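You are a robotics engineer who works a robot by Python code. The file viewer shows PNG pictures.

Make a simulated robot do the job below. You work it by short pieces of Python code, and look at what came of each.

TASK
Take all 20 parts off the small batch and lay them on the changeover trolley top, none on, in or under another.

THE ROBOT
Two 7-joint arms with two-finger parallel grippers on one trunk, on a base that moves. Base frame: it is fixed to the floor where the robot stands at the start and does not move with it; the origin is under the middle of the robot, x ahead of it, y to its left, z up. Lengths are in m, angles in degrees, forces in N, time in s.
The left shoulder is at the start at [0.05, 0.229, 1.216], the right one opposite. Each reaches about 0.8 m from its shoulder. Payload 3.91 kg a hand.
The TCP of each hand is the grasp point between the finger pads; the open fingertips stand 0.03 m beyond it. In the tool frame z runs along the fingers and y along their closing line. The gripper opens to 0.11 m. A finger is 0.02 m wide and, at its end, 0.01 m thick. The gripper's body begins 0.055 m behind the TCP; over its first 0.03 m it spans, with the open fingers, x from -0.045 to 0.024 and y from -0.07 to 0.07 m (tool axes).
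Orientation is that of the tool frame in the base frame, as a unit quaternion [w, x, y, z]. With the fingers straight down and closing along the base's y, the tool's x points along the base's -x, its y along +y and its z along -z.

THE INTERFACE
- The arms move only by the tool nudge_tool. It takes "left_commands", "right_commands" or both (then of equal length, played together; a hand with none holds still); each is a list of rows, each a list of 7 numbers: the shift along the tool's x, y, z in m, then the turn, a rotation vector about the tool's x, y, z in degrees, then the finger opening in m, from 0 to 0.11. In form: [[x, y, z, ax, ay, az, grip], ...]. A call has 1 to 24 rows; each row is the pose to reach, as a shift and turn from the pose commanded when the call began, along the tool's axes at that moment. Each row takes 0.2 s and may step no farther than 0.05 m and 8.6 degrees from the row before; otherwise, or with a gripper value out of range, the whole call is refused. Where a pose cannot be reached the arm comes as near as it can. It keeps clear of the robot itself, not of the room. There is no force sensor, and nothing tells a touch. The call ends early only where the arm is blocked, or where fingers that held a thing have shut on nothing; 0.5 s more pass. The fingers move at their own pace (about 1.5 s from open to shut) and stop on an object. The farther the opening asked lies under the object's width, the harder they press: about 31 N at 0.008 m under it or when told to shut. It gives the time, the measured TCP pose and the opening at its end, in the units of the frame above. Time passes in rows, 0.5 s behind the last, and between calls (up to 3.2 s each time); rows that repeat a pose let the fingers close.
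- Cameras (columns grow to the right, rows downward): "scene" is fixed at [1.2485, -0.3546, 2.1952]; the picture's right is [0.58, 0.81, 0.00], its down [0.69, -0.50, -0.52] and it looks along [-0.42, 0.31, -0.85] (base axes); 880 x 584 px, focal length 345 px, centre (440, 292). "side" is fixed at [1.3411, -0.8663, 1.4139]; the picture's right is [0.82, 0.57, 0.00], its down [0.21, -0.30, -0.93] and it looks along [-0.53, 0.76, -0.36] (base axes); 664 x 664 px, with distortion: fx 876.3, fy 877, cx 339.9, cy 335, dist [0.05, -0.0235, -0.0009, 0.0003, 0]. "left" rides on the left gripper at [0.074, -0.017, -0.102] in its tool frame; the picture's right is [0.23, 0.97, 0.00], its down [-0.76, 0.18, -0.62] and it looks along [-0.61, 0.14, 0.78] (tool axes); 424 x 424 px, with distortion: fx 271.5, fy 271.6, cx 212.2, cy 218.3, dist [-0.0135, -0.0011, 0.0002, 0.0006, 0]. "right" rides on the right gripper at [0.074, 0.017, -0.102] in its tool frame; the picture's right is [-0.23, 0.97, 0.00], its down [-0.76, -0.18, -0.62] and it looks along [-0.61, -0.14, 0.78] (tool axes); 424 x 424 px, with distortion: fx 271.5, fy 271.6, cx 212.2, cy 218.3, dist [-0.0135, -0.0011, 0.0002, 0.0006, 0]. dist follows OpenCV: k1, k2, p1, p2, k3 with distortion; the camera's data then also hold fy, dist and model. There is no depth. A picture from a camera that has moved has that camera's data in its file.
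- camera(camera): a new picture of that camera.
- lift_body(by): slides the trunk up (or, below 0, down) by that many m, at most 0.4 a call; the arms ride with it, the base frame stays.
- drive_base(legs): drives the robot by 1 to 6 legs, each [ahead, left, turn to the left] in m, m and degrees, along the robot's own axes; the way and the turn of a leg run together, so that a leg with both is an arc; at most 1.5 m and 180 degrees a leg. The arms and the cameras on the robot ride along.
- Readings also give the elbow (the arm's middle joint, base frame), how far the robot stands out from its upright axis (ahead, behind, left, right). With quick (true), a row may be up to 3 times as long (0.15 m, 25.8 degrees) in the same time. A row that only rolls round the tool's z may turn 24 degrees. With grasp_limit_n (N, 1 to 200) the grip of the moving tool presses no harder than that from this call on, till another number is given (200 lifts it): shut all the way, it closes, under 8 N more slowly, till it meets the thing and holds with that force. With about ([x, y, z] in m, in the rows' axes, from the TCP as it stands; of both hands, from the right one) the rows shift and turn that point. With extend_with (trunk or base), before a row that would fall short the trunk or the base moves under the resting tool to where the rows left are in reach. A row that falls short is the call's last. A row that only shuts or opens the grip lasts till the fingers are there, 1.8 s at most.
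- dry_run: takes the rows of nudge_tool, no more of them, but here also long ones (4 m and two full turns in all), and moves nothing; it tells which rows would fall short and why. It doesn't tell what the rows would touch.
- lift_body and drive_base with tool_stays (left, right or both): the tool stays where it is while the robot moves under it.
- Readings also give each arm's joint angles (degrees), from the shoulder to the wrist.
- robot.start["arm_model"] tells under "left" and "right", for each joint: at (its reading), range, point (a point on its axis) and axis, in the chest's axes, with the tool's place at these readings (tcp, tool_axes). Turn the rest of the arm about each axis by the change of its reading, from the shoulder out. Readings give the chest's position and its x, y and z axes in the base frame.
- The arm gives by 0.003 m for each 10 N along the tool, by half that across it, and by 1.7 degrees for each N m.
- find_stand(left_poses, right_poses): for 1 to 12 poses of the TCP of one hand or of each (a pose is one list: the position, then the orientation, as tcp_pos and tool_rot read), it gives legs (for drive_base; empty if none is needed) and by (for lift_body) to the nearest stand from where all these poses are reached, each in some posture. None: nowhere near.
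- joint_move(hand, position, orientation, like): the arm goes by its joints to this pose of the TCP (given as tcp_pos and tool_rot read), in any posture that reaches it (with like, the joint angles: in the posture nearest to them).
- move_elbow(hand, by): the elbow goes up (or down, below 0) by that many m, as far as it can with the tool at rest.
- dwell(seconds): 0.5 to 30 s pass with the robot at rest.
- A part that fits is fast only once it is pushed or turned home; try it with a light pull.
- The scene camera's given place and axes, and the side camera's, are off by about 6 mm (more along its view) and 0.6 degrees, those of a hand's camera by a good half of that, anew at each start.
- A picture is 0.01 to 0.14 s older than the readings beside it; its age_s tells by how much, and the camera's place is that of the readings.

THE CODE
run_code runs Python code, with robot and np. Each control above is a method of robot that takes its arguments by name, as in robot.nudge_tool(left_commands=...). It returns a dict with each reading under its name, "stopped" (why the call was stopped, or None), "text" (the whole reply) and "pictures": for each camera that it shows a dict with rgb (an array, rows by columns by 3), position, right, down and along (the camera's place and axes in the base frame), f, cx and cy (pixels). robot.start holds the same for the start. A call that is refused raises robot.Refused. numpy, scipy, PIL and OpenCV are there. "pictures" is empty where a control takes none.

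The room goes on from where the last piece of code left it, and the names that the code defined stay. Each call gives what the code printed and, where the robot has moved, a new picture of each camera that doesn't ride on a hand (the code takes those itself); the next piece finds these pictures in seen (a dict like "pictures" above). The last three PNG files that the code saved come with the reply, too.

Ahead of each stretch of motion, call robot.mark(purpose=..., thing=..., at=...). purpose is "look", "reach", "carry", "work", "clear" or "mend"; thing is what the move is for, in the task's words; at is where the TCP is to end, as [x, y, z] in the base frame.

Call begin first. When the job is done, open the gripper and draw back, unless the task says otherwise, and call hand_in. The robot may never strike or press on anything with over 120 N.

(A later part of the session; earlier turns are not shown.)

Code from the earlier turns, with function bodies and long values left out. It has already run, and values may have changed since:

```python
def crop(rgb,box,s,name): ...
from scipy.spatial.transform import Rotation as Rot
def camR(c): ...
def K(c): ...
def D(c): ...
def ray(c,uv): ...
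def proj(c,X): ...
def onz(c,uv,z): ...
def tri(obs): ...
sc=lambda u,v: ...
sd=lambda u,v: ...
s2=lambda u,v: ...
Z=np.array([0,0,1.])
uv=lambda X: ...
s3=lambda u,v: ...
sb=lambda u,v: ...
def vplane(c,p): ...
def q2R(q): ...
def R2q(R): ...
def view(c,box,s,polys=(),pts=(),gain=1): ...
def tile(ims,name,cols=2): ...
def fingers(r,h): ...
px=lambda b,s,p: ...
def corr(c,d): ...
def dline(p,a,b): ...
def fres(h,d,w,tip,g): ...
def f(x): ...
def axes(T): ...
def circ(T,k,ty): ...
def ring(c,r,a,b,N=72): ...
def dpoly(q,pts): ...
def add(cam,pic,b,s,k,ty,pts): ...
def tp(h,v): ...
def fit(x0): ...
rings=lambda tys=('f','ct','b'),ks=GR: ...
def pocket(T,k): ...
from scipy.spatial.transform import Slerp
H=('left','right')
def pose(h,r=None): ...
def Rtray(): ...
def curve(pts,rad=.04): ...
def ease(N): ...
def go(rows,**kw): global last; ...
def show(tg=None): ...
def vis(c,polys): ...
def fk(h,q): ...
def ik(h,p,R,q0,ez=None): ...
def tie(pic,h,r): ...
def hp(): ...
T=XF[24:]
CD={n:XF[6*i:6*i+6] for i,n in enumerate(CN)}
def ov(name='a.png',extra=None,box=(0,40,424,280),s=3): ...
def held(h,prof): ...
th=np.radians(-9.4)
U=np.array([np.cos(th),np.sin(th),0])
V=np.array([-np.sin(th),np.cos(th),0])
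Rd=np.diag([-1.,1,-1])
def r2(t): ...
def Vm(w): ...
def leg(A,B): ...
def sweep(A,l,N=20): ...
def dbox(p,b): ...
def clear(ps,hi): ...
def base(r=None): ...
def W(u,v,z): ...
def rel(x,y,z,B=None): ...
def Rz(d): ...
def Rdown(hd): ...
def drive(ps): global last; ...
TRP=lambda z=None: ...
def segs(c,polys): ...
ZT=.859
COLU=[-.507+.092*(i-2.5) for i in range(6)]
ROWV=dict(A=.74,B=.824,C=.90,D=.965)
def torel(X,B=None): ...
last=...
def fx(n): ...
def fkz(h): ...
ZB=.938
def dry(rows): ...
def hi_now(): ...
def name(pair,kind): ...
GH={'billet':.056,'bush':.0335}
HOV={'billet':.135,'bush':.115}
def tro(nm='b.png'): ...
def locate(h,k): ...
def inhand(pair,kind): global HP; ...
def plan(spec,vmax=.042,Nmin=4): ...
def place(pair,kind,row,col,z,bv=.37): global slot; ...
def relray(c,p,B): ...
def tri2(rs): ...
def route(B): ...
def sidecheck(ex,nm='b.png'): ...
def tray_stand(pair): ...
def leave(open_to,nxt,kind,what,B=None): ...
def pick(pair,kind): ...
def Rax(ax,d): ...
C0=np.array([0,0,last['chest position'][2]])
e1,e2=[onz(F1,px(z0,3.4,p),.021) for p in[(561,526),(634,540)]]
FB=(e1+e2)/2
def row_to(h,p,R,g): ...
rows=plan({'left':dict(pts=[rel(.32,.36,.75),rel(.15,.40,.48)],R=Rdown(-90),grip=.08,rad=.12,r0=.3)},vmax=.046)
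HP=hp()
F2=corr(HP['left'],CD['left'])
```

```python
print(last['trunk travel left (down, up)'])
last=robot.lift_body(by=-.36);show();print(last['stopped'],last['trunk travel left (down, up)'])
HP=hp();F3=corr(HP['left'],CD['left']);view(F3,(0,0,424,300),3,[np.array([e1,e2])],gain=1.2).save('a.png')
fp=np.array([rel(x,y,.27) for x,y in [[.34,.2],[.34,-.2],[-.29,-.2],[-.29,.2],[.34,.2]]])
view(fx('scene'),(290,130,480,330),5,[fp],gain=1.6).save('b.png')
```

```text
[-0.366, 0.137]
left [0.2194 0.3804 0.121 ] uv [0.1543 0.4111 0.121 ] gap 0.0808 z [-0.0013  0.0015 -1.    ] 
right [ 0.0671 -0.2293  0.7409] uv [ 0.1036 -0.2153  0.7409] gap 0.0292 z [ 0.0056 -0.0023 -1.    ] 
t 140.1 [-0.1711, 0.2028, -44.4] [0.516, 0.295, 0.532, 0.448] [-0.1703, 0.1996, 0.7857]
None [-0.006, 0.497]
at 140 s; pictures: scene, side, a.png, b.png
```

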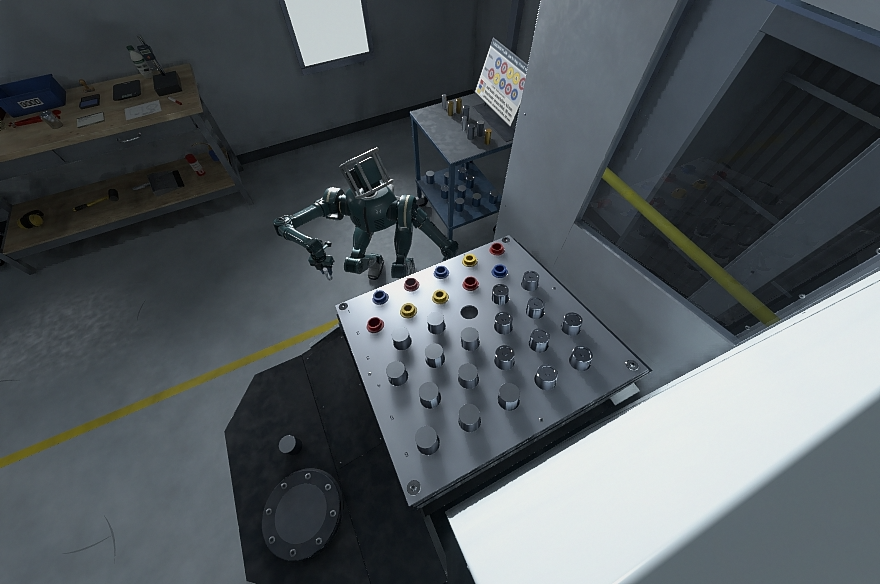

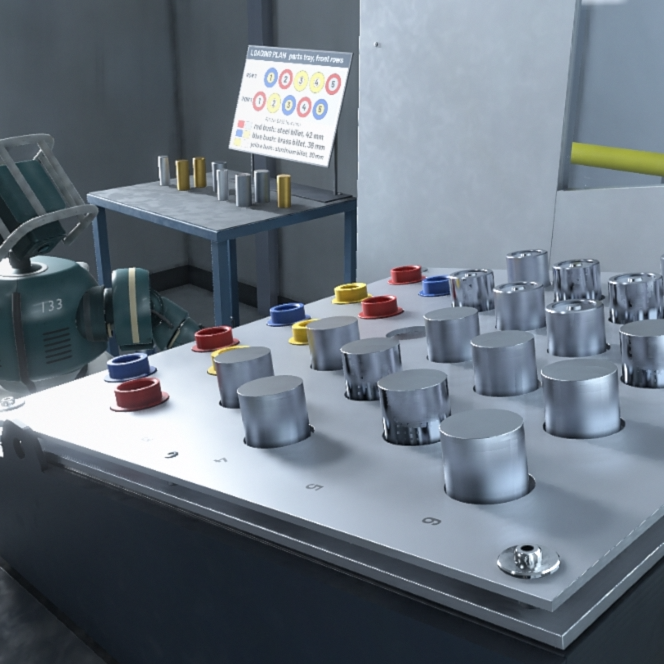

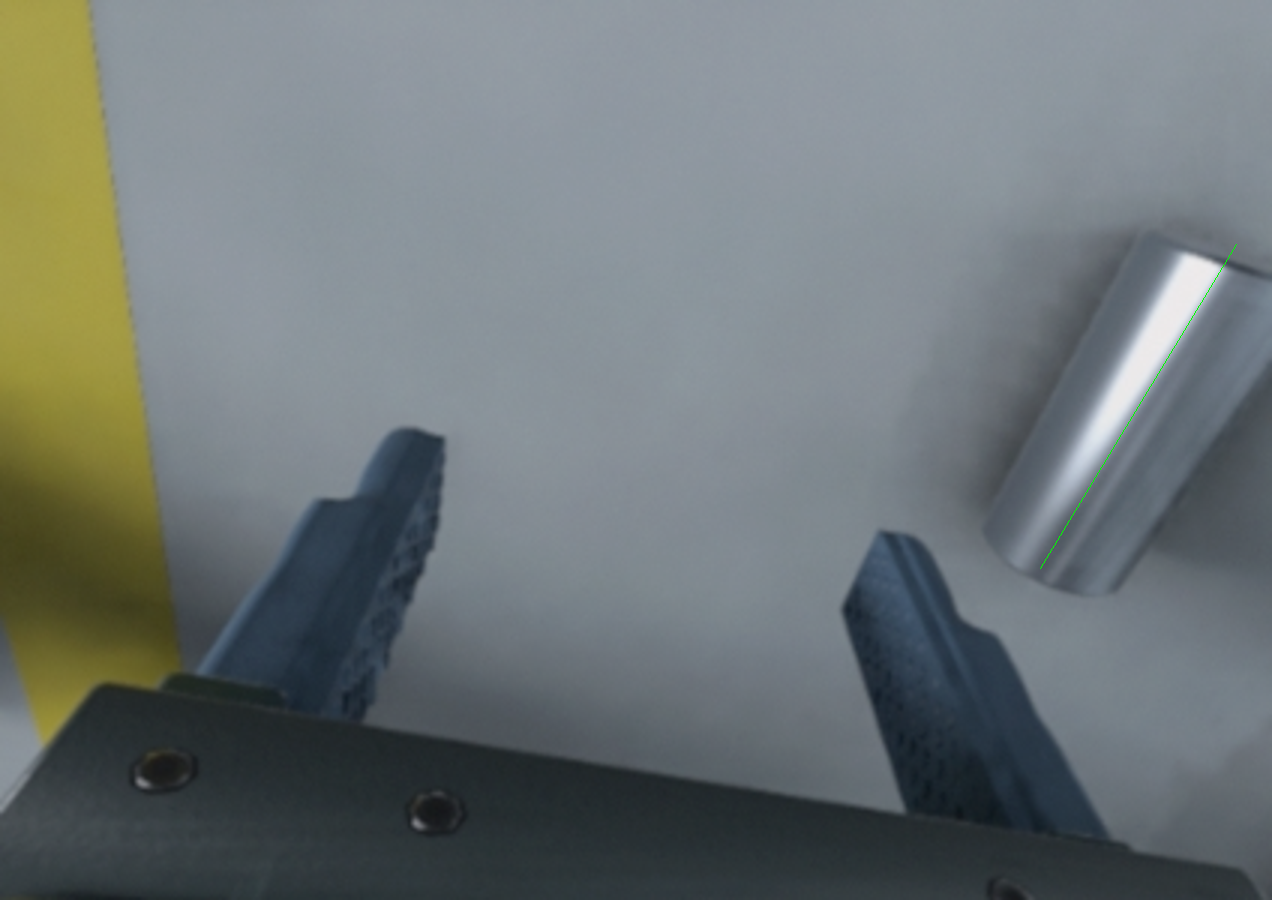

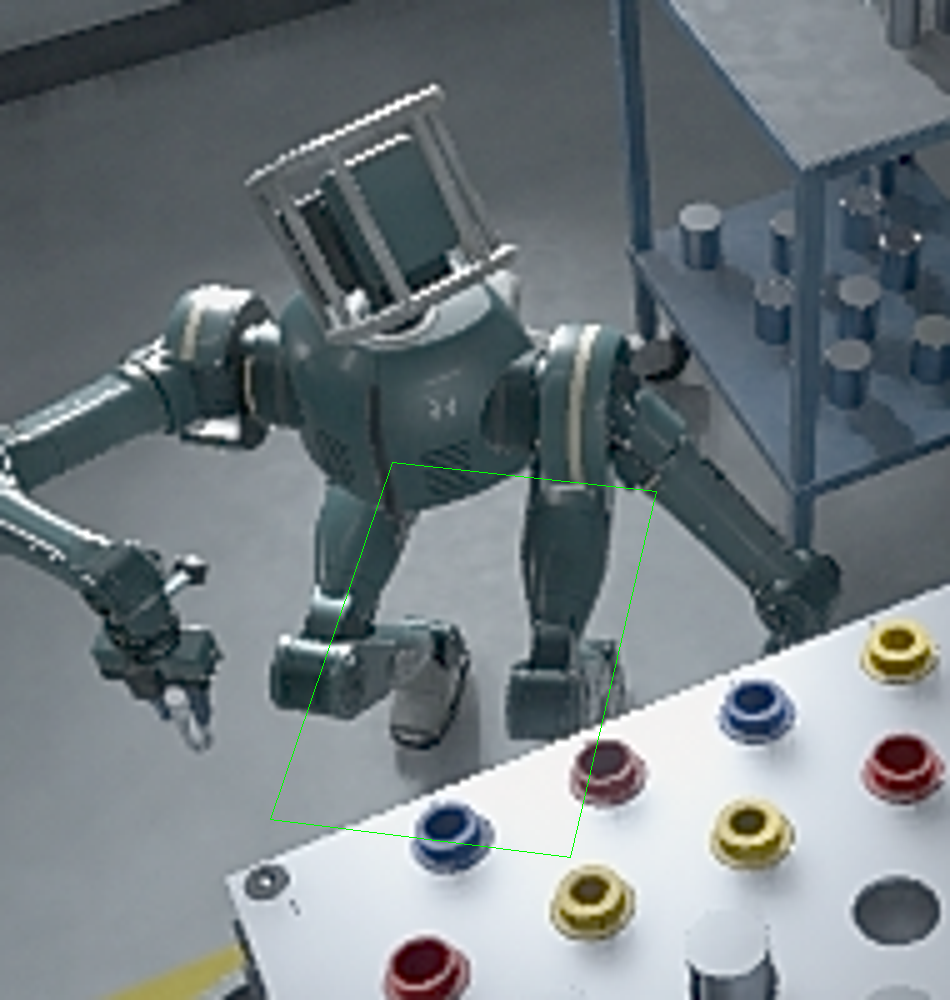

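```python
B=base();d=uv(FB)-uv(pose('left')[0])
drive([(B[0]+d[0],B[1]+d[1]-.002,B[2])]);show()
HP=hp();F4=corr(HP['left'],CD['left'])
def cyl(c,ax,L=.085,r=.021):
    s=np.cross(ax,Z);s/=np.linalg.norm(s);return [ring(c+ax*k*L/2,r,s,np.cross(s,ax)) for k in(-1,1)]
ax=(e2-e1)/np.linalg.norm(e2-e1);view(F4,(100,20,330,260),4.5,cyl(FB,ax),gain=1.2).save('a.png')
```

```text
base [ -0.078   0.186 -35.033] asked [ -0.078   0.187 -35.033] t 141.7
left [0.3425 0.3773 0.1197] uv [0.2763 0.4282 0.1197] gap 0.0808 z [-0.0013  0.0015 -1.    ] 
right [ 0.1916 -0.2316  0.7395] uv [ 0.2269 -0.1972  0.7395] gap 0.0292 z [ 0.0056 -0.0023 -1.    ] 
t 141.7 [-0.0476, 0.1999, -44.4] [0.515, 0.295, 0.532, 0.448] [-0.0469, 0.1961, 0.7861]
at 142 s; pictures: scene, side, a.png
```

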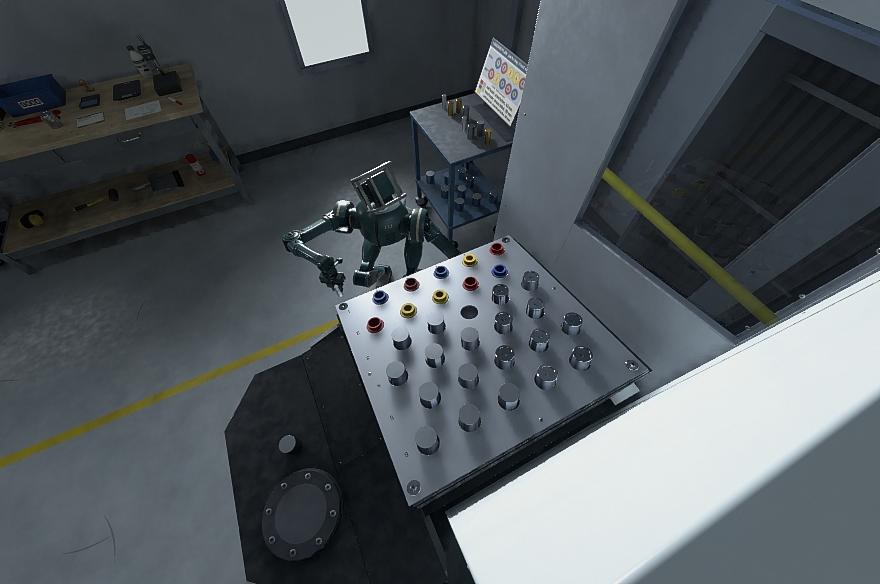

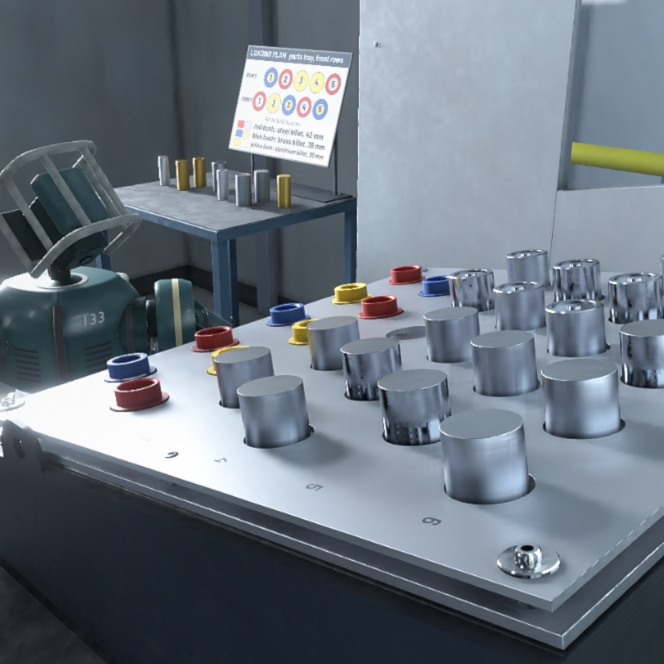

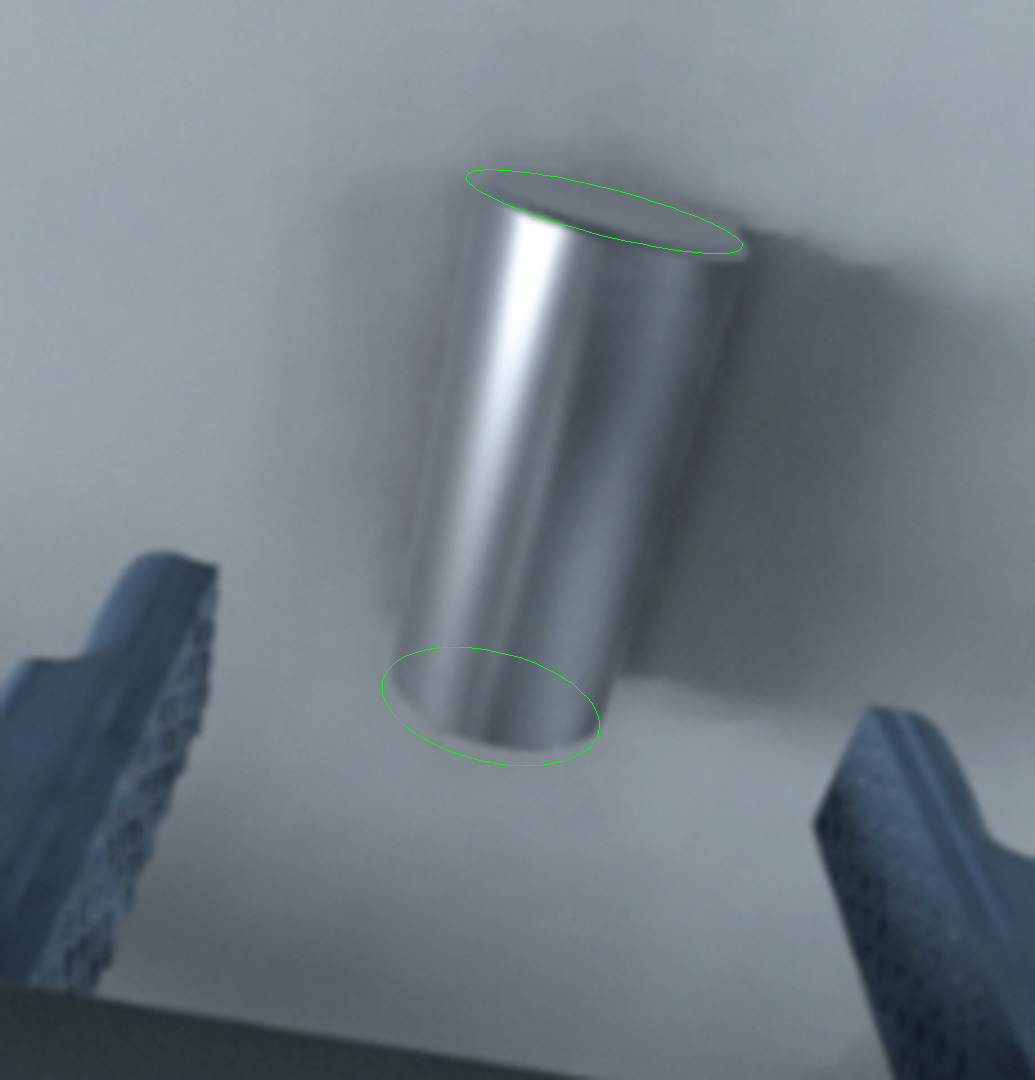

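```python
g_=FB+U*.001+V*.001;g_[2]=.035
hd=np.degrees(np.arctan2(ax@V,ax@U))-180;print(hd)
rows=plan({'left':dict(pts=[g_+Z*.05,g_],R=Rdown(hd),grip=.075,r1=.04,soft=(.015,1.7))},vmax=.022)
rows['left'].append(rows['left'][-1][:6]+[0.])
dry(rows);go(rows);show({'left':g_});print(last['left_joint angles']);A_=hp();cA=cyl(pose('left')[0]+pose('left')[1][:,2]*.014,pose('left')[1][:,0])
assert abs(last['left_finger_gap']-.042)<.003
go({'left':[[0,0,-z,0,0,0,0] for z in(.002,.007,.015,.027,.042,.057,.07,.078)]});show();HP=hp()
p,R=pose('left')
tile([view(corr(A_['left'],CD['left']),(110,20,330,260),3,cA),view(corr(HP['left'],CD['left']),(110,20,330,260),3,cyl(p+R[:,2]*.014,R[:,0]))],'a.png')
```

```text
-88.72759593540242
left [0.3443 0.3815 0.0367] uv [0.2774 0.4326 0.0367] gap 0.0411 z [ 0.  0. -1.] err [-0.5  0.9  1.7]
right [ 0.192  -0.2317  0.7394] uv [ 0.2273 -0.1972  0.7394] gap 0.0292 z [ 0.0056 -0.0023 -1.    ] 
t 145.5 [-0.0464, 0.1963, -44.5] [0.515, 0.295, 0.478, 0.448] [-0.0466, 0.1961, 0.7861]
[21.3, 30.1, -131.0, 33.4, -146.8, -3.4, -142.1]
left [0.3436 0.3814 0.1139] uv [0.2767 0.4324 0.1139] gap 0.0411 z [-0.0039  0.0045 -1.    ] 
right [ 0.1932 -0.2311  0.74  ] uv [ 0.2284 -0.1964  0.74  ] gap 0.0292 z [ 0.0048 -0.0041 -1.    ] 
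t 147.5 [-0.0465, 0.1963, -44.5] [0.515, 0.295, 0.529, 0.448] [-0.0456, 0.1967, 0.7876]
at 147 s; pictures: scene, side, a.png
```

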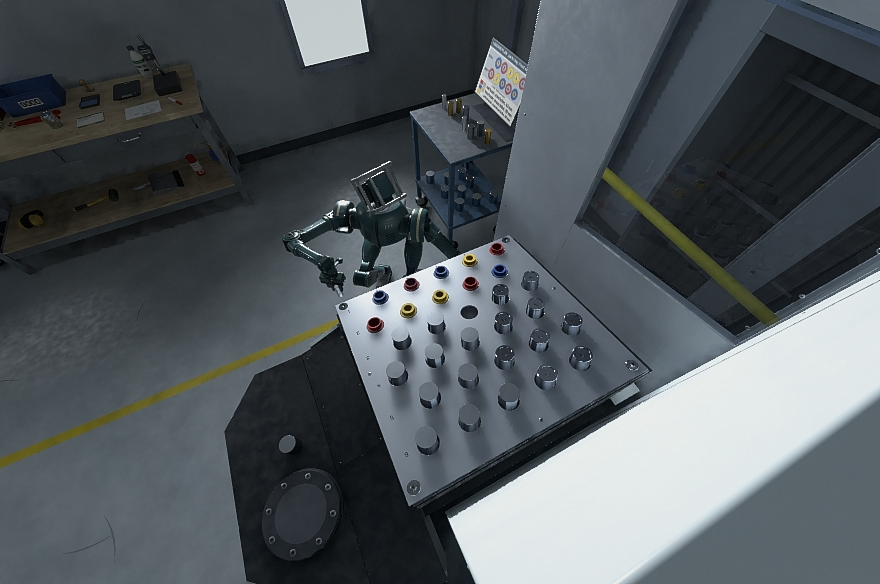

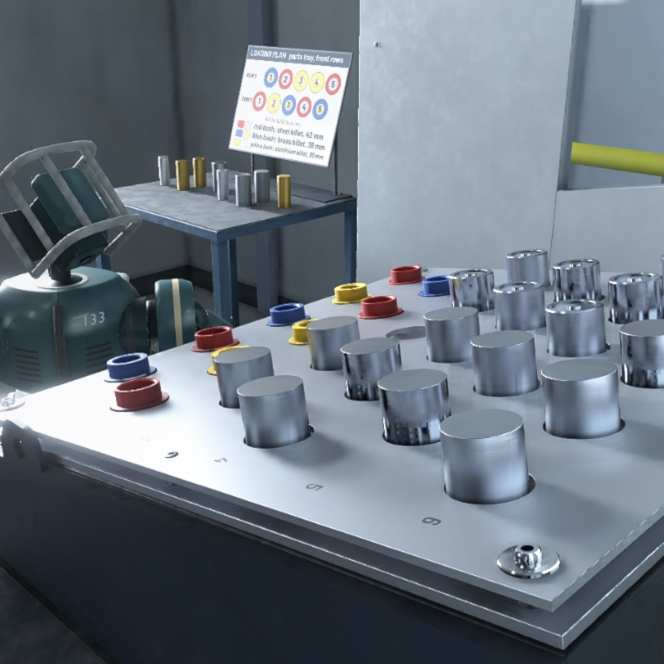

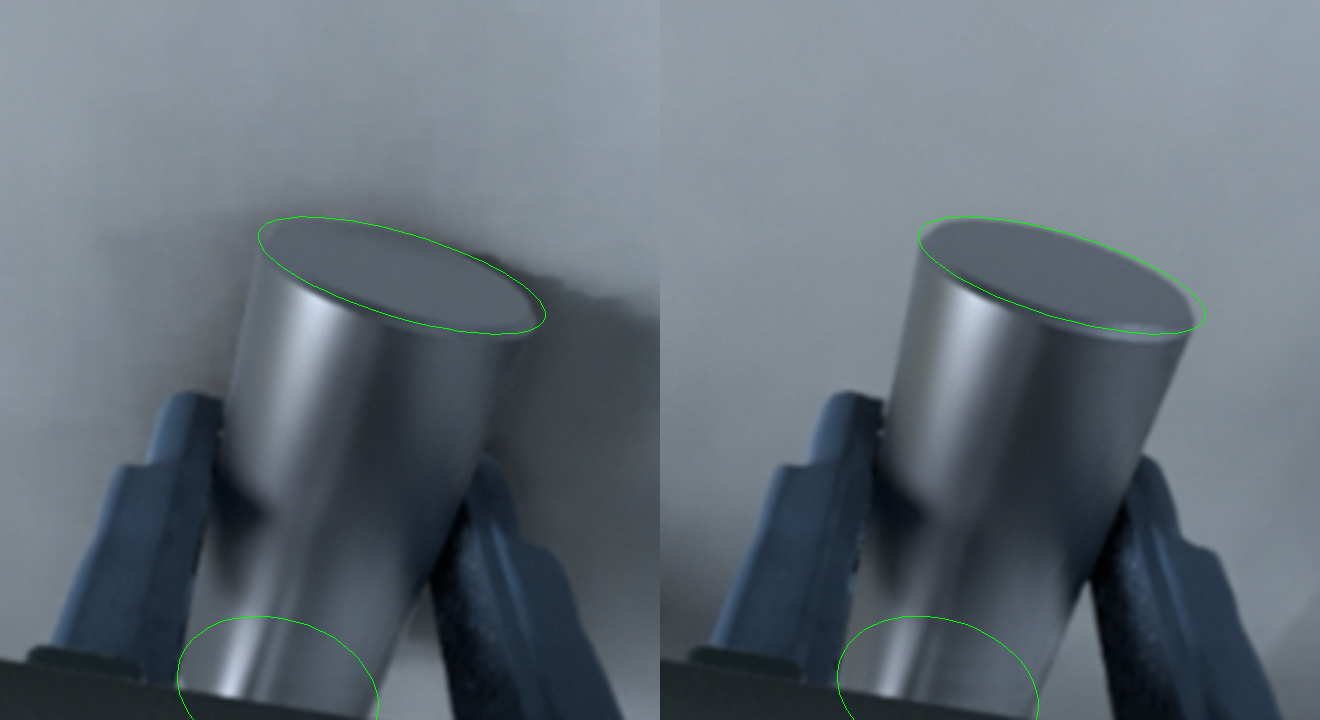

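```python
robot.mark(purpose='mend',thing='steel billet picked up from the floor, to the changeover trolley top',at=W(COLU[2],.725,ZT+.042).tolist())
last=robot.lift_body(by=.36);assert not last['stopped']
drive([(-.27,.05,0)]);show();print(last['left_joint angles'])
def Rhor(hd): return Rz(hd+np.degrees(th))@np.array([[0,0,1.],[0,1,0],[-1,0,0]])
print(np.linalg.det(Rhor(0)))
B=base()
for yaw in(0,-20):
  for end,pl in [((.46,.15,1.0),(.405,.115,.90)),((.48,.2,1.0),(.44,.17,.90))]:
    rows=plan({'left':dict(pts=[rel(.40,.34,.70),rel(*end)],R=Rhor(B[2]+yaw),grip=0,rad=.15)},vmax=.042)
    print(yaw,end,len(rows['left']),robot.dry_run(left_commands=rows['left']+[row_to('left',rel(*pl),Rhor(B[2]+yaw),0)])['text'])
```

```text
base [-0.271  0.05   0.024] asked [-0.27  0.05  0.  ] t 154.8
left [-0.0462  0.4689  0.4735] uv [-0.1222  0.4551  0.4735] gap 0.0411 z [-0.0027 -0.0007 -1.    ] 
right [ 0.1821 -0.1195  1.0996] uv [ 0.1992 -0.0882  1.0996] gap 0.0292 z [ 0.006  -0.0005 -1.    ] 
t 154.8 [-0.2585, 0.0908, -9.7] [0.516, 0.295, 0.53, 0.447] [-0.2596, 0.0935, 1.1458]
[26.8, 51.9, -115.8, 69.9, -156.1, 14.6, -151.1]
1.0
0 (0.46, 0.15, 1.0) 19 left hand would fall short: row 12, 13, 14, 15, 16, 17, 18, 19, 20 (row 12: joint 5, 7 at its end (1 is at the shoulder); short by 0.011 m and 2.0 degrees; another posture of the arm reaches the last pose; with extend_with the robot looks for a place from which the rows are in reach)
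0 (0.48, 0.2, 1.0) 19 left hand would fall short: row 13, 14, 15, 16, 17, 18, 19, 20 (row 13: joint 5, 7 at its end (1 is at the shoulder); short by 0.01 m and 2.0 degrees; another posture of the arm reaches the last pose; with extend_with the robot looks for a place from which the rows are in reach)
-20 (0.46, 0.15, 1.0) 19 left hand would fall short: row 17, 18, 19, 20 (row 17: joint 5, 7 at its end (1 is at the shoulder); short by 0.009 m and 1.0 degrees; another posture of the arm reaches the last pose; with extend_with the robot looks for a place from which the rows are in reach)
-20 (0.48, 0.2, 1.0) 19 left hand would fall short: row 20 (row 20: joint 5, 7 at its end (1 is at the shoulder); short by 0.051 m and 1.0 degrees; another posture of the arm reaches the last pose; with extend_with the robot looks for a place from which the rows are in reach)
at 155 s; pictures: scene, side
```

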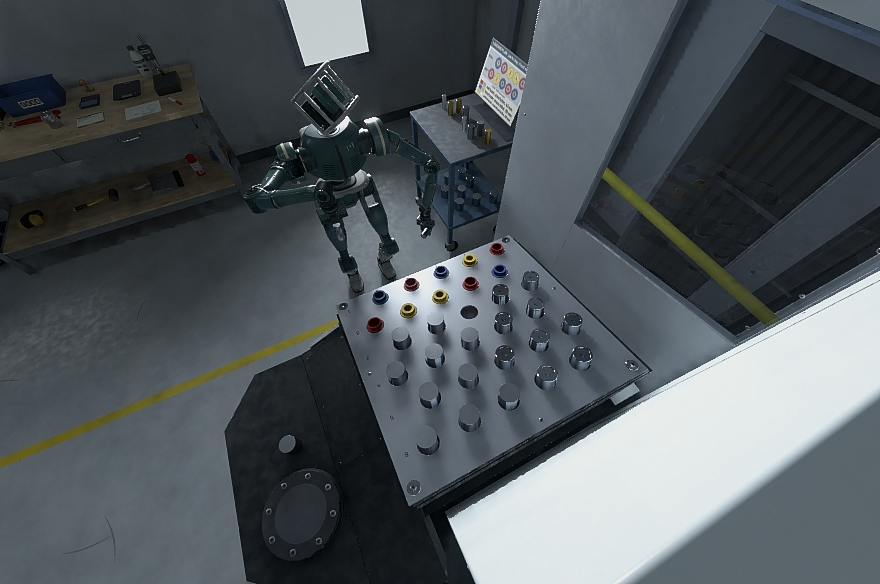

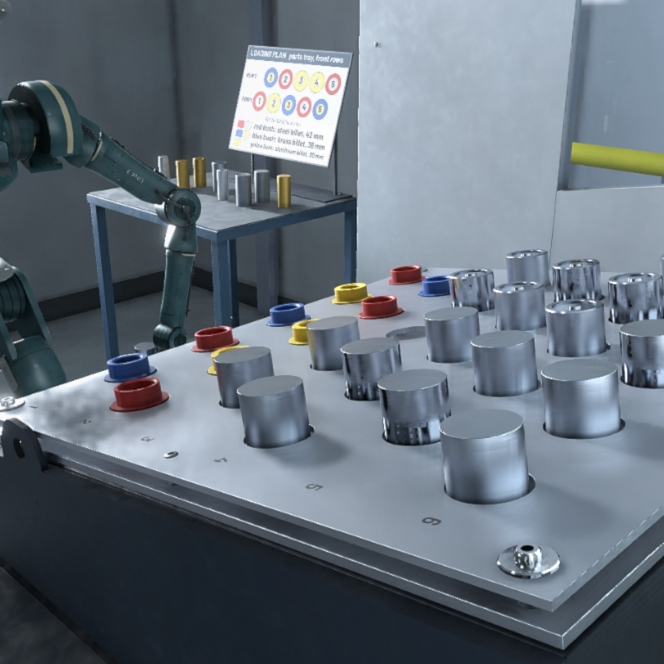

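```python
for yaw in(-30,-40,-50):
  for end,pl in [((.44,.23,1.0),(.405,.24,.895)),((.44,.2,1.0),(.405,.20,.895))]:
    rows=plan({'left':dict(pts=[rel(.36,.34,.70),rel(*end)],R=Rhor(B[2]+yaw),grip=0,rad=.15)},vmax=.04)
    print(yaw,end,len(rows['left']),robot.dry_run(left_commands=rows['left']+[row_to('left',rel(*pl),Rhor(B[2]+yaw),0),row_to('left',rel(.42,.23,1.0),Rhor(B[2]+yaw),0),row_to('left',rel(.5,.2,1.05),Rtray(),0)])['text'][:170])
```

```text
-30 (0.44, 0.23, 1.0) 19 every row is in reach
-30 (0.44, 0.2, 1.0) 19 every row is in reach
-40 (0.44, 0.23, 1.0) 19 every row is in reach
-40 (0.44, 0.2, 1.0) 19 every row is in reach
-50 (0.44, 0.23, 1.0) 19 every row is in reach
-50 (0.44, 0.2, 1.0) 19 every row is in reach
at 155 s; pictures: scene, side
```

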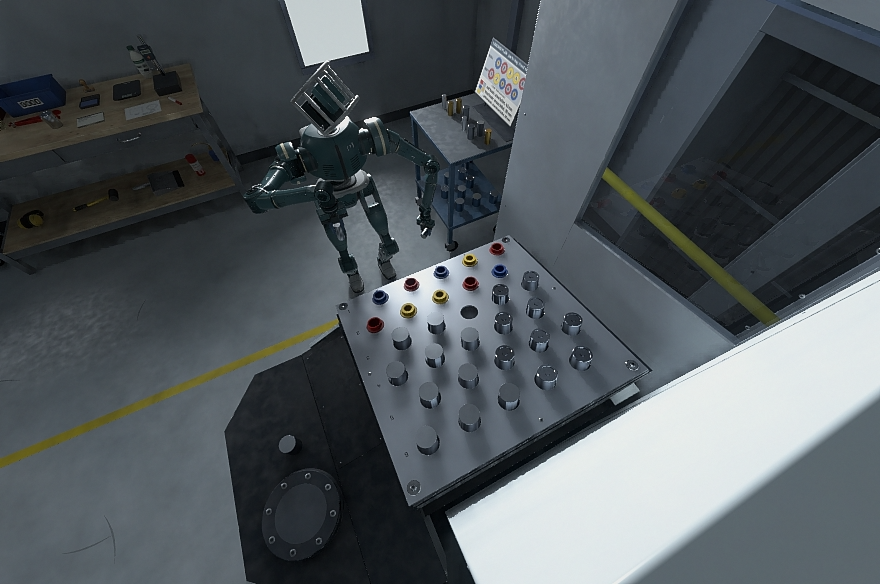

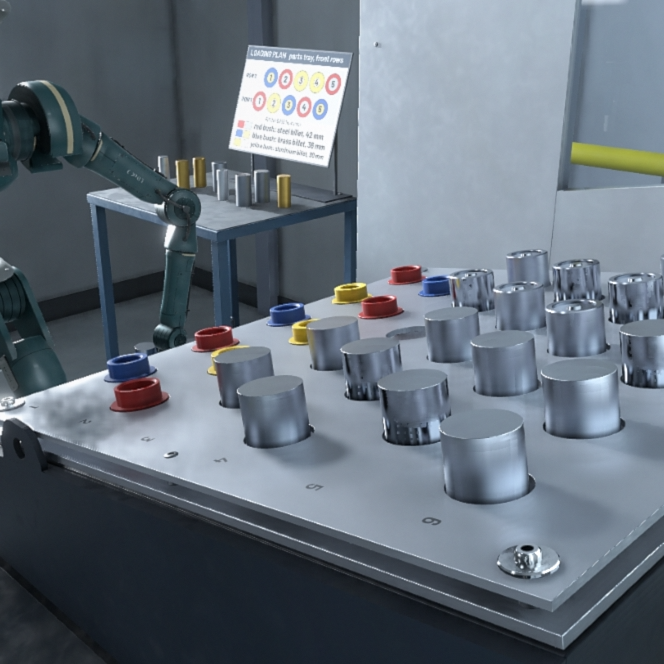

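```python
rows=plan({'left':dict(pts=[rel(.36,.34,.70),rel(.42,.23,1.01)],R=Rhor(B[2]-38),grip=0,rad=.15)},vmax=.036)
dry(rows);go(rows);show();print(last['left_joint angles'],torel(np.array(last['left_elbow'])))
HP=hp();p,R=pose('left')
def hc():
    p,R=pose('left');return [ring(p+R[:,2]*.015+R[:,0]*k*.0425,.021,R[:,1],R[:,2]) for k in(-1,1)]
view(corr(HP['left'],CD['left']),(110,20,330,260),3,hc()).save('a.png')
c=fx('side');x,y=proj(c,p)[0].astype(int);view(c,(max(0,x-140),y-90,x+50,y+80),6,hc(),[HP['left']['position']],gain=1.5).save('b.png')
```

```text
left [0.1918 0.2532 1.0095] uv [0.1479 0.2811 1.0095] gap 0.0409 z [ 0.674  -0.7387 -0.0035] 
right [ 0.1812 -0.1196  1.0996] uv [ 0.1983 -0.0884  1.0996] gap 0.0292 z [ 0.0061  0.0015 -1.    ] 
t 159.7 [-0.2588, 0.0906, -9.7] [0.516, 0.295, 0.591, 0.448] [-0.2593, 0.0925, 1.1461]
[-24.0, 68.2, 3.0, 132.1, -138.2, -2.3, -161.2] [0.021  0.5192 1.031 ]
at 160 s; pictures: scene, side, a.png, b.png
```

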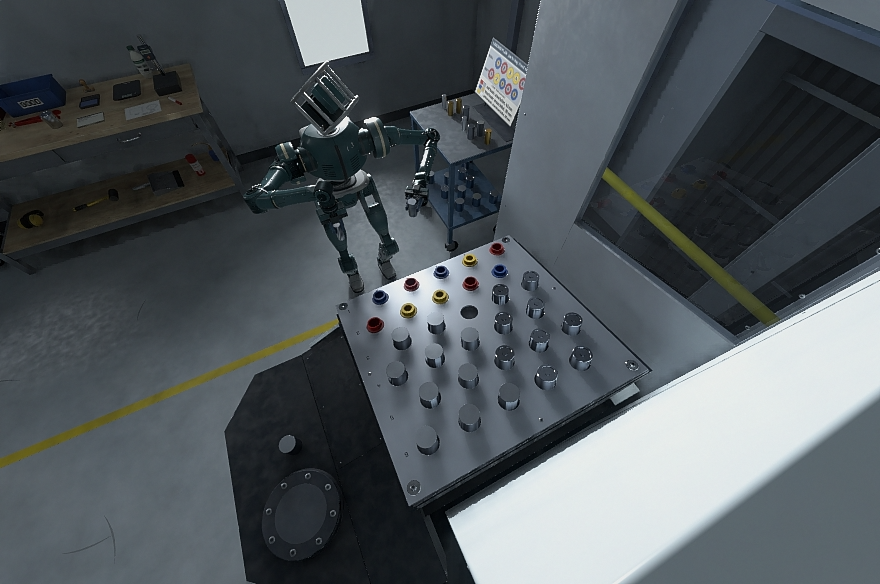

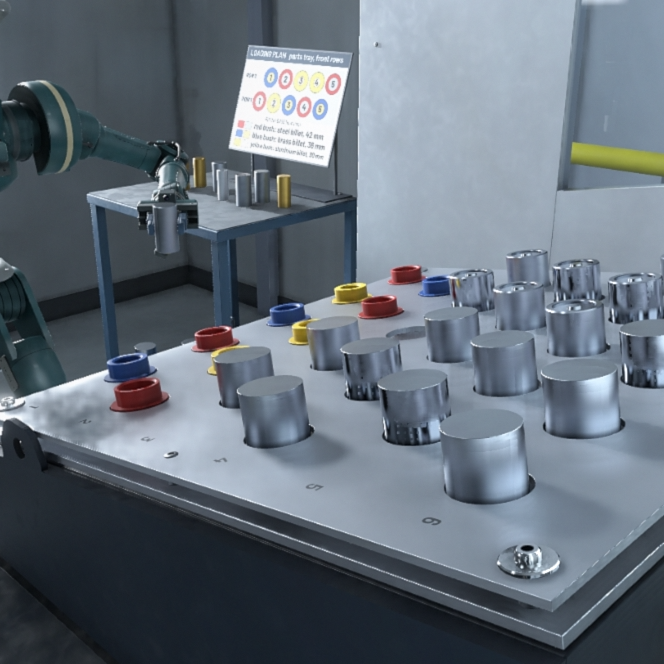

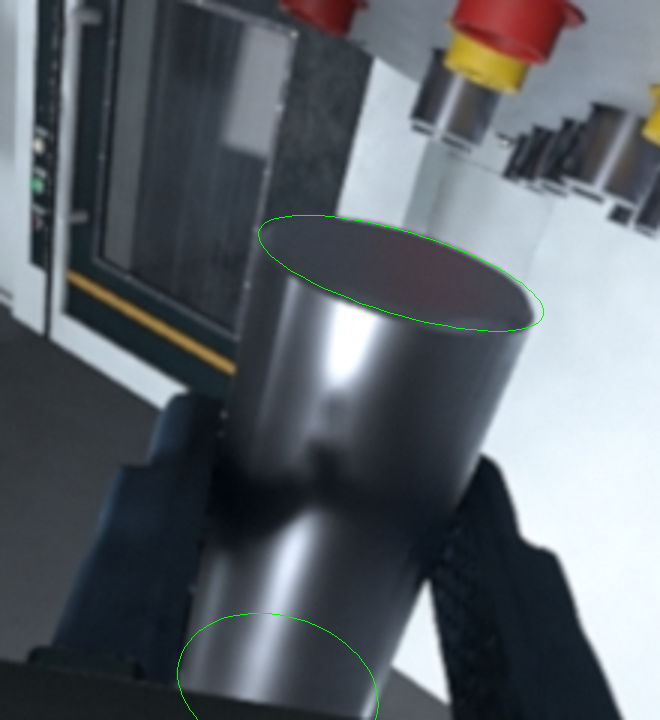

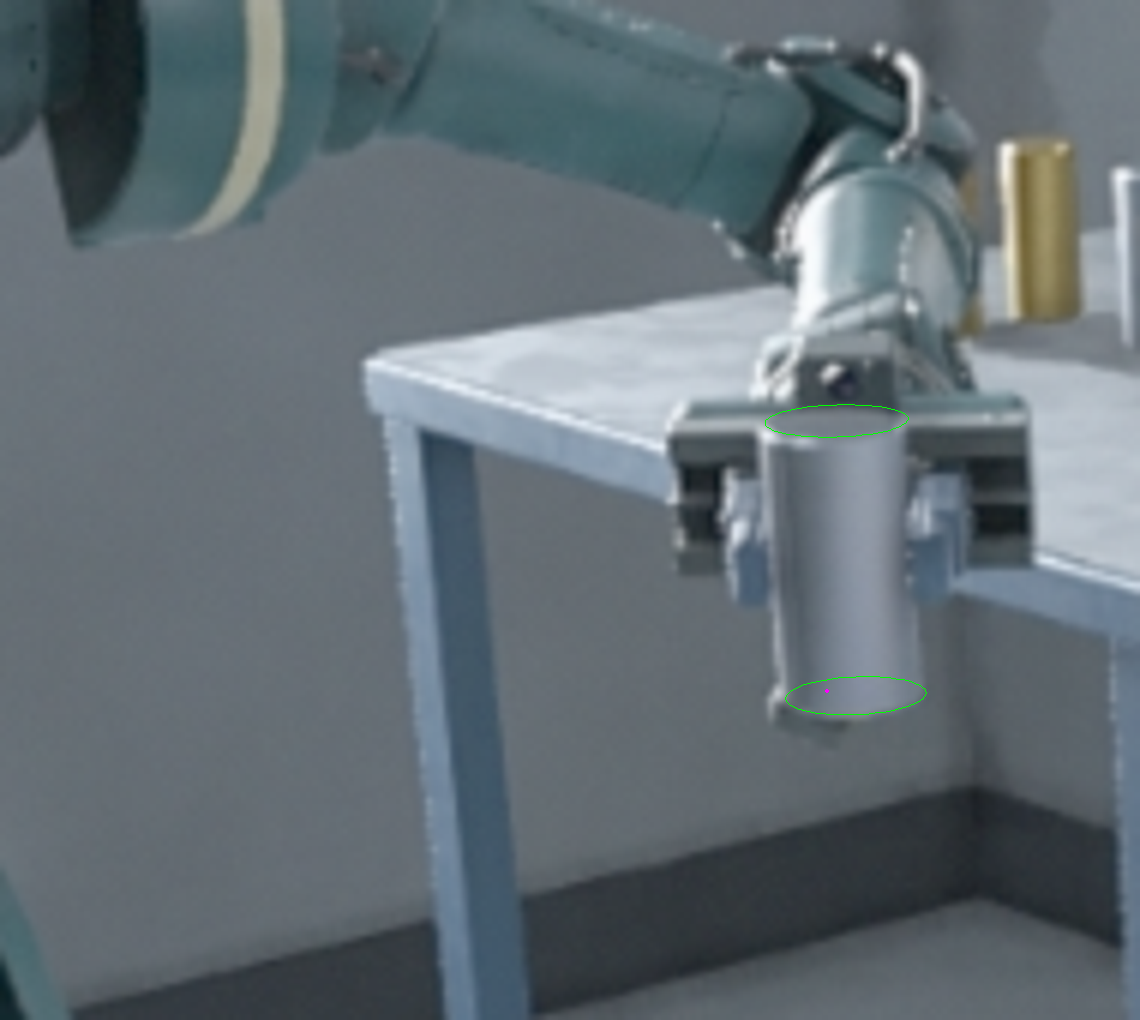

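```python
Bt=(-.507,.32,90.);print(clear([base(),Bt],hi_now()))
Rl=Rhor(52);slot={'left':W(-.74,.727,.898)-Rl[:,2]*.015,'right':W(COLU[5],ROWV['C'],ZB-.0035)}
robot.mark(purpose='carry',thing='steel billet and aluminium billet to the changeover trolley top',at=slot['left'].tolist())
drive([Bt]);assert not last['stopped']
rows=plan({'left':dict(pts=[slot['left']+Z*.07,slot['left']],R=Rl,grip=0,r1=.04,soft=(.008,3)),
 'right':dict(pts=[slot['right']+Z*.115,slot['right']],R=Rdown(90),grip=0,rad=.04,r1=.04,soft=(.008,3))},vmax=.034)
dry(rows);go(rows);show(slot);print(last['left_joint angles'])
HP=hp();tile([view(corr(HP['left'],CD['left']),(0,0,424,280),2,hc()),view(HP['right'],(0,0,424,280),2)],'a.png');view(fx('side'),(40,130,360,260),4.5).save('b.png')
```

```text
{'tro': 0.03, 'tab': 0.36, 'sign': 0.176, 'mach': 0.154}
base [-0.508  0.322 90.152] asked [-0.507  0.32  90.   ] t 164.2
left [-0.622   0.8272  0.9033] uv [-0.7488  0.7145  0.9033] gap 0.0409 z [0.7325 0.6806 0.0121] err [ 0.4 -0.7  5.3]
right [-0.1278  0.9332  0.938 ] uv [-0.2785  0.8998  0.938 ] gap 0.0292 z [ 0.0002  0.0028 -1.    ] err [-1.5  0.   3.5]
t 166.7 [-0.4472, 0.4006, 80.7] [0.626, 0.295, 0.574, 0.445] [-0.4489, 0.3992, 1.1459]
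[-26.3, 61.8, -11.5, 120.4, -147.8, -18.3, -167.0]
at 167 s; pictures: scene, side, a.png, b.png
```

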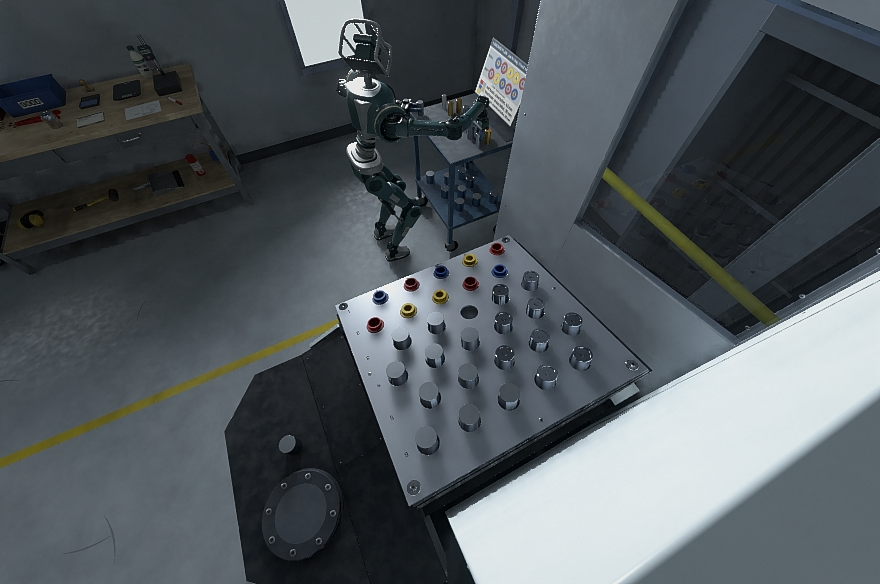

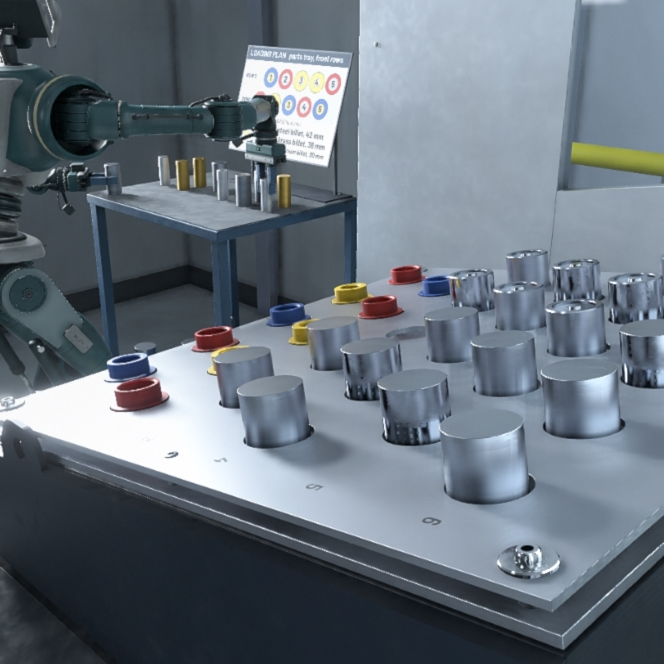

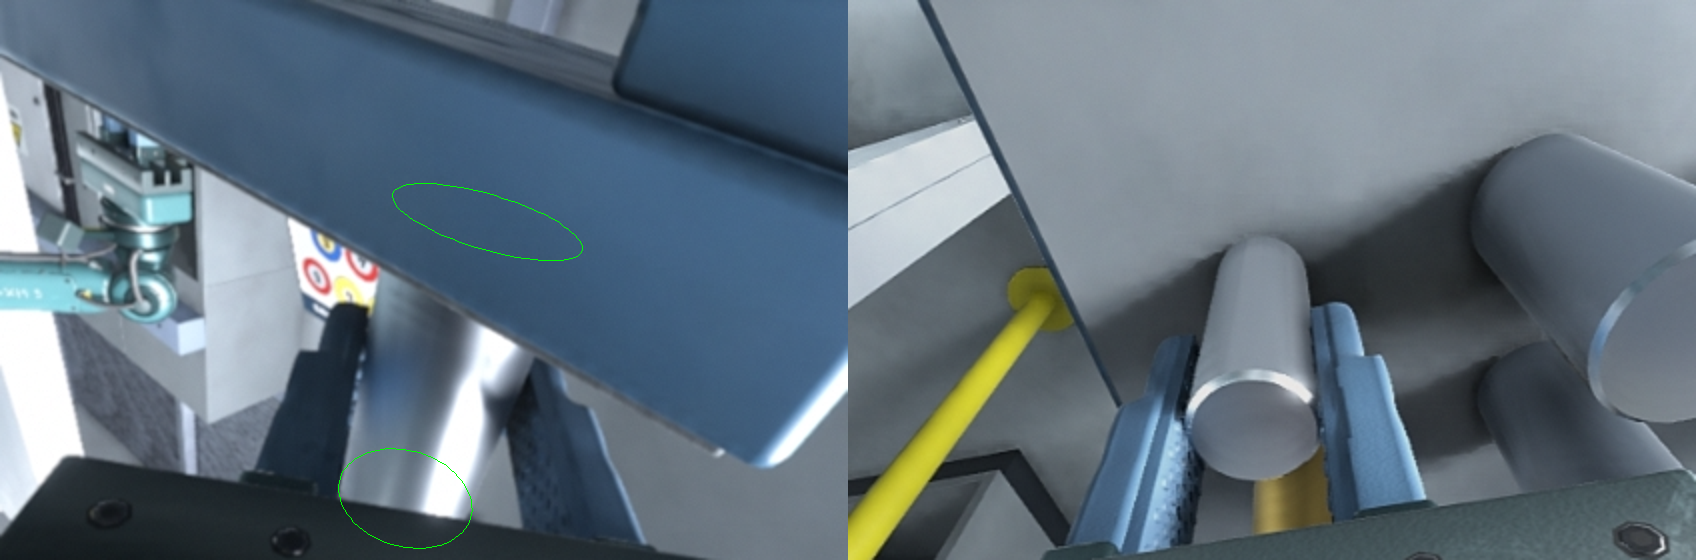

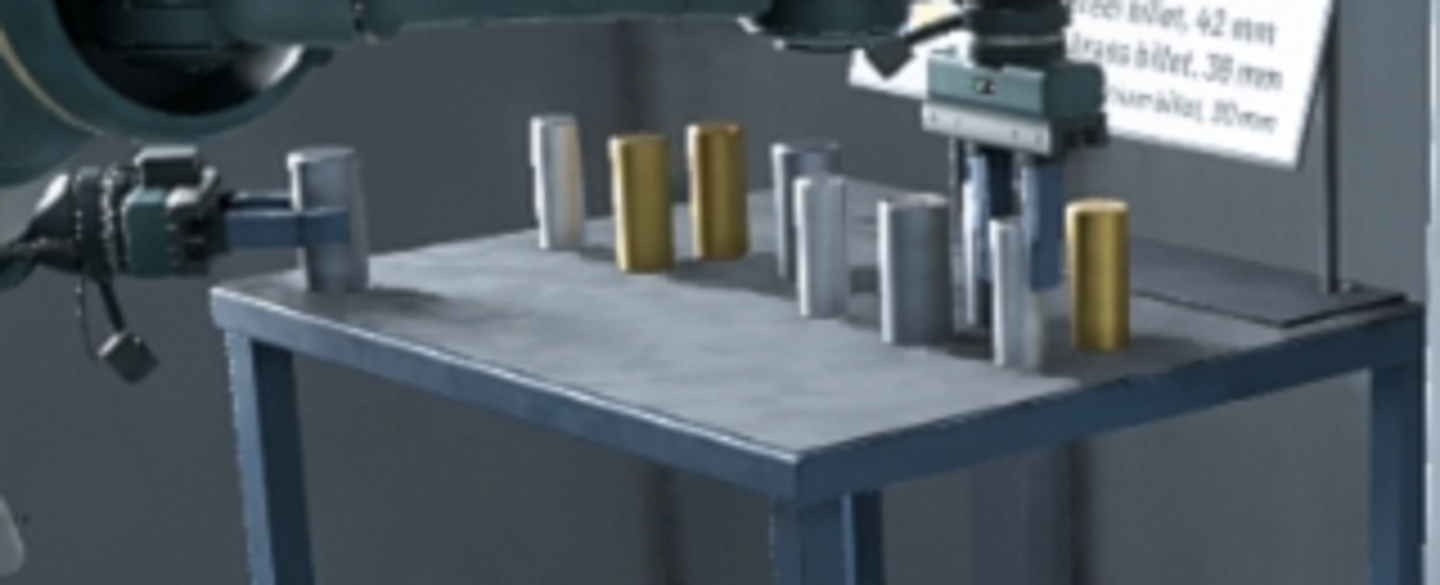

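```python
pair={'left':'13','right':'25'};a,b,n=axes(T);Bn=tray_stand(pair);dh=base()[2]-Bn[2];spec={}
for h in H:
    q=torel(pocket(T,pair[h])+n*HOV['bush'],Bn);q[0]=min(q[0],.52);e=rel(*q);p,R=pose(h)
    spec[h]=dict(pts=[np.r_[p[:2],1.02]-(R[:,2]*.02 if h=='left' else 0),e],R=Rz(dh)@Rtray(),grip=.08 if h=='left' else .06,rad=.03,r0=.085 if h=='left' else .05)
rows=plan(spec,vmax=.036)
for h in H:
    for r in rows[h]:
        if np.linalg.norm(r[:3])>.05: r[6]=.08
    rows[h]=[[0,0,0,0,0,0,spec[h]['grip']]]+rows[h]
print(len(rows['left']));dry(rows)
print(robot.dry_run(left_commands=rows['left'][1:]+[row_to('left',rel(.62,.12,.96),Rz(dh)@Rtray(),.08)])['text'])
```

```text
23
every row is in reach
at 167 s; pictures: scene, side
```

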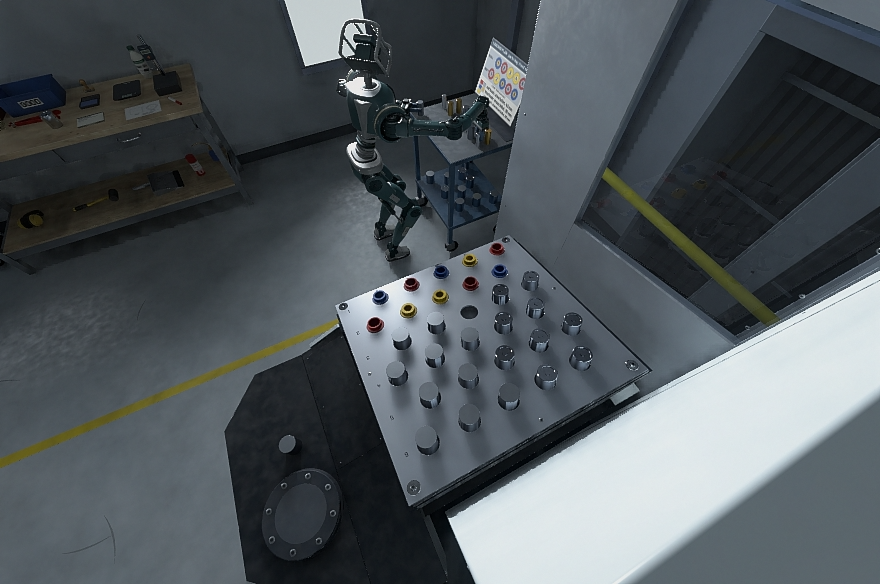

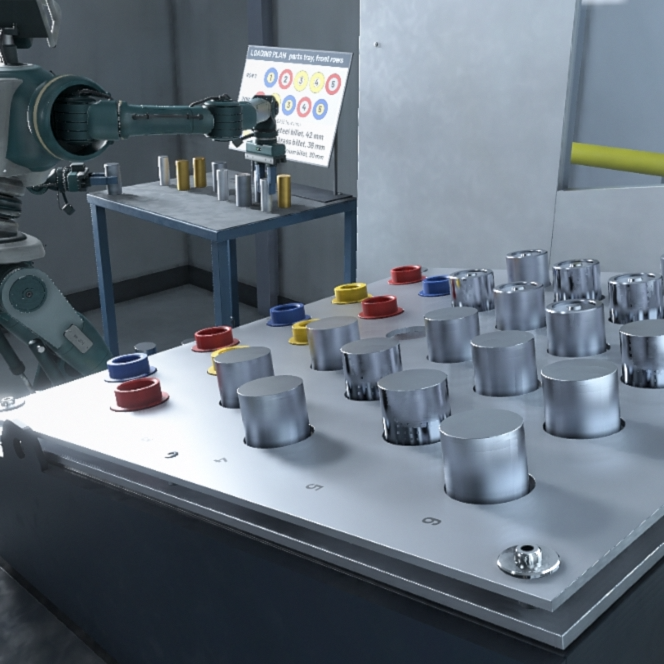

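```python
p0,R0=pose('left');bc=W(-.74,.727,0);m=9
for r in rows['left']:
    p=p0+R0@r[:3];R=R0@Rot.from_rotvec(r[3:6],degrees=True).as_matrix();c=p+R@[.074,-.017,-.102]
    m=min(m,np.hypot(max(0,np.linalg.norm((c-bc)[:2])-.021),max(0,c[2]-.943)))
print('camera to billet',m);assert m>.05
robot.mark(purpose='clear',thing='steel billet and aluminium billet',at=spec['left']['pts'][-1].tolist());go(rows);assert not last['stopped']
print(last['left_joint angles'])
TP=hp();tile([view(TP[h],(0,0,424,280),1.8) for h in ('right','left')],'b.png')
ps=route(Bn);robot.mark(purpose='reach',thing=name(pair,'bush')+' of the small batch',at=(pocket(T,pair['right'])+n*GH['bush']).tolist())
drive(ps);show()
HP=hp();ov(extra=rings(('f','ct')),s=2.2);[locate(h,pair[h]) for h in H];
```

```text
camera to billet 0.09668092923413797
[-50.3, 145.9, 50.5, 101.2, -68.6, 65.7, -126.2]
via (-0.35, 0.15, 55) {'tro': 0.029, 'tab': 0.095, 'sign': 0.123, 'mach': 0.133}
base [-0.007  0.071  0.344] asked [-0.005  0.07   0.   ] t 177.4
left [0.5185 0.1699 1.033 ] uv [0.4838 0.2523 1.033 ] gap 0.0803 z [ 0.1759 -0.024  -0.9841] 
right [ 0.4912 -0.188   1.0605] uv [ 0.5153 -0.1052  1.0605] gap 0.0804 z [ 0.1836 -0.0286 -0.9826] 
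t 177.4 [0.0064, 0.071, -8.7] [0.553, 0.295, 0.463, 0.472] [0.0051, 0.0712, 1.1453]
left 13 offset mm [-0.7  0.6 34.3] rms 0.16
right 25 offset mm [-0.7 -1.3 34.6] rms 0.42
at 177 s; pictures: scene, side, b.png, a.png
```

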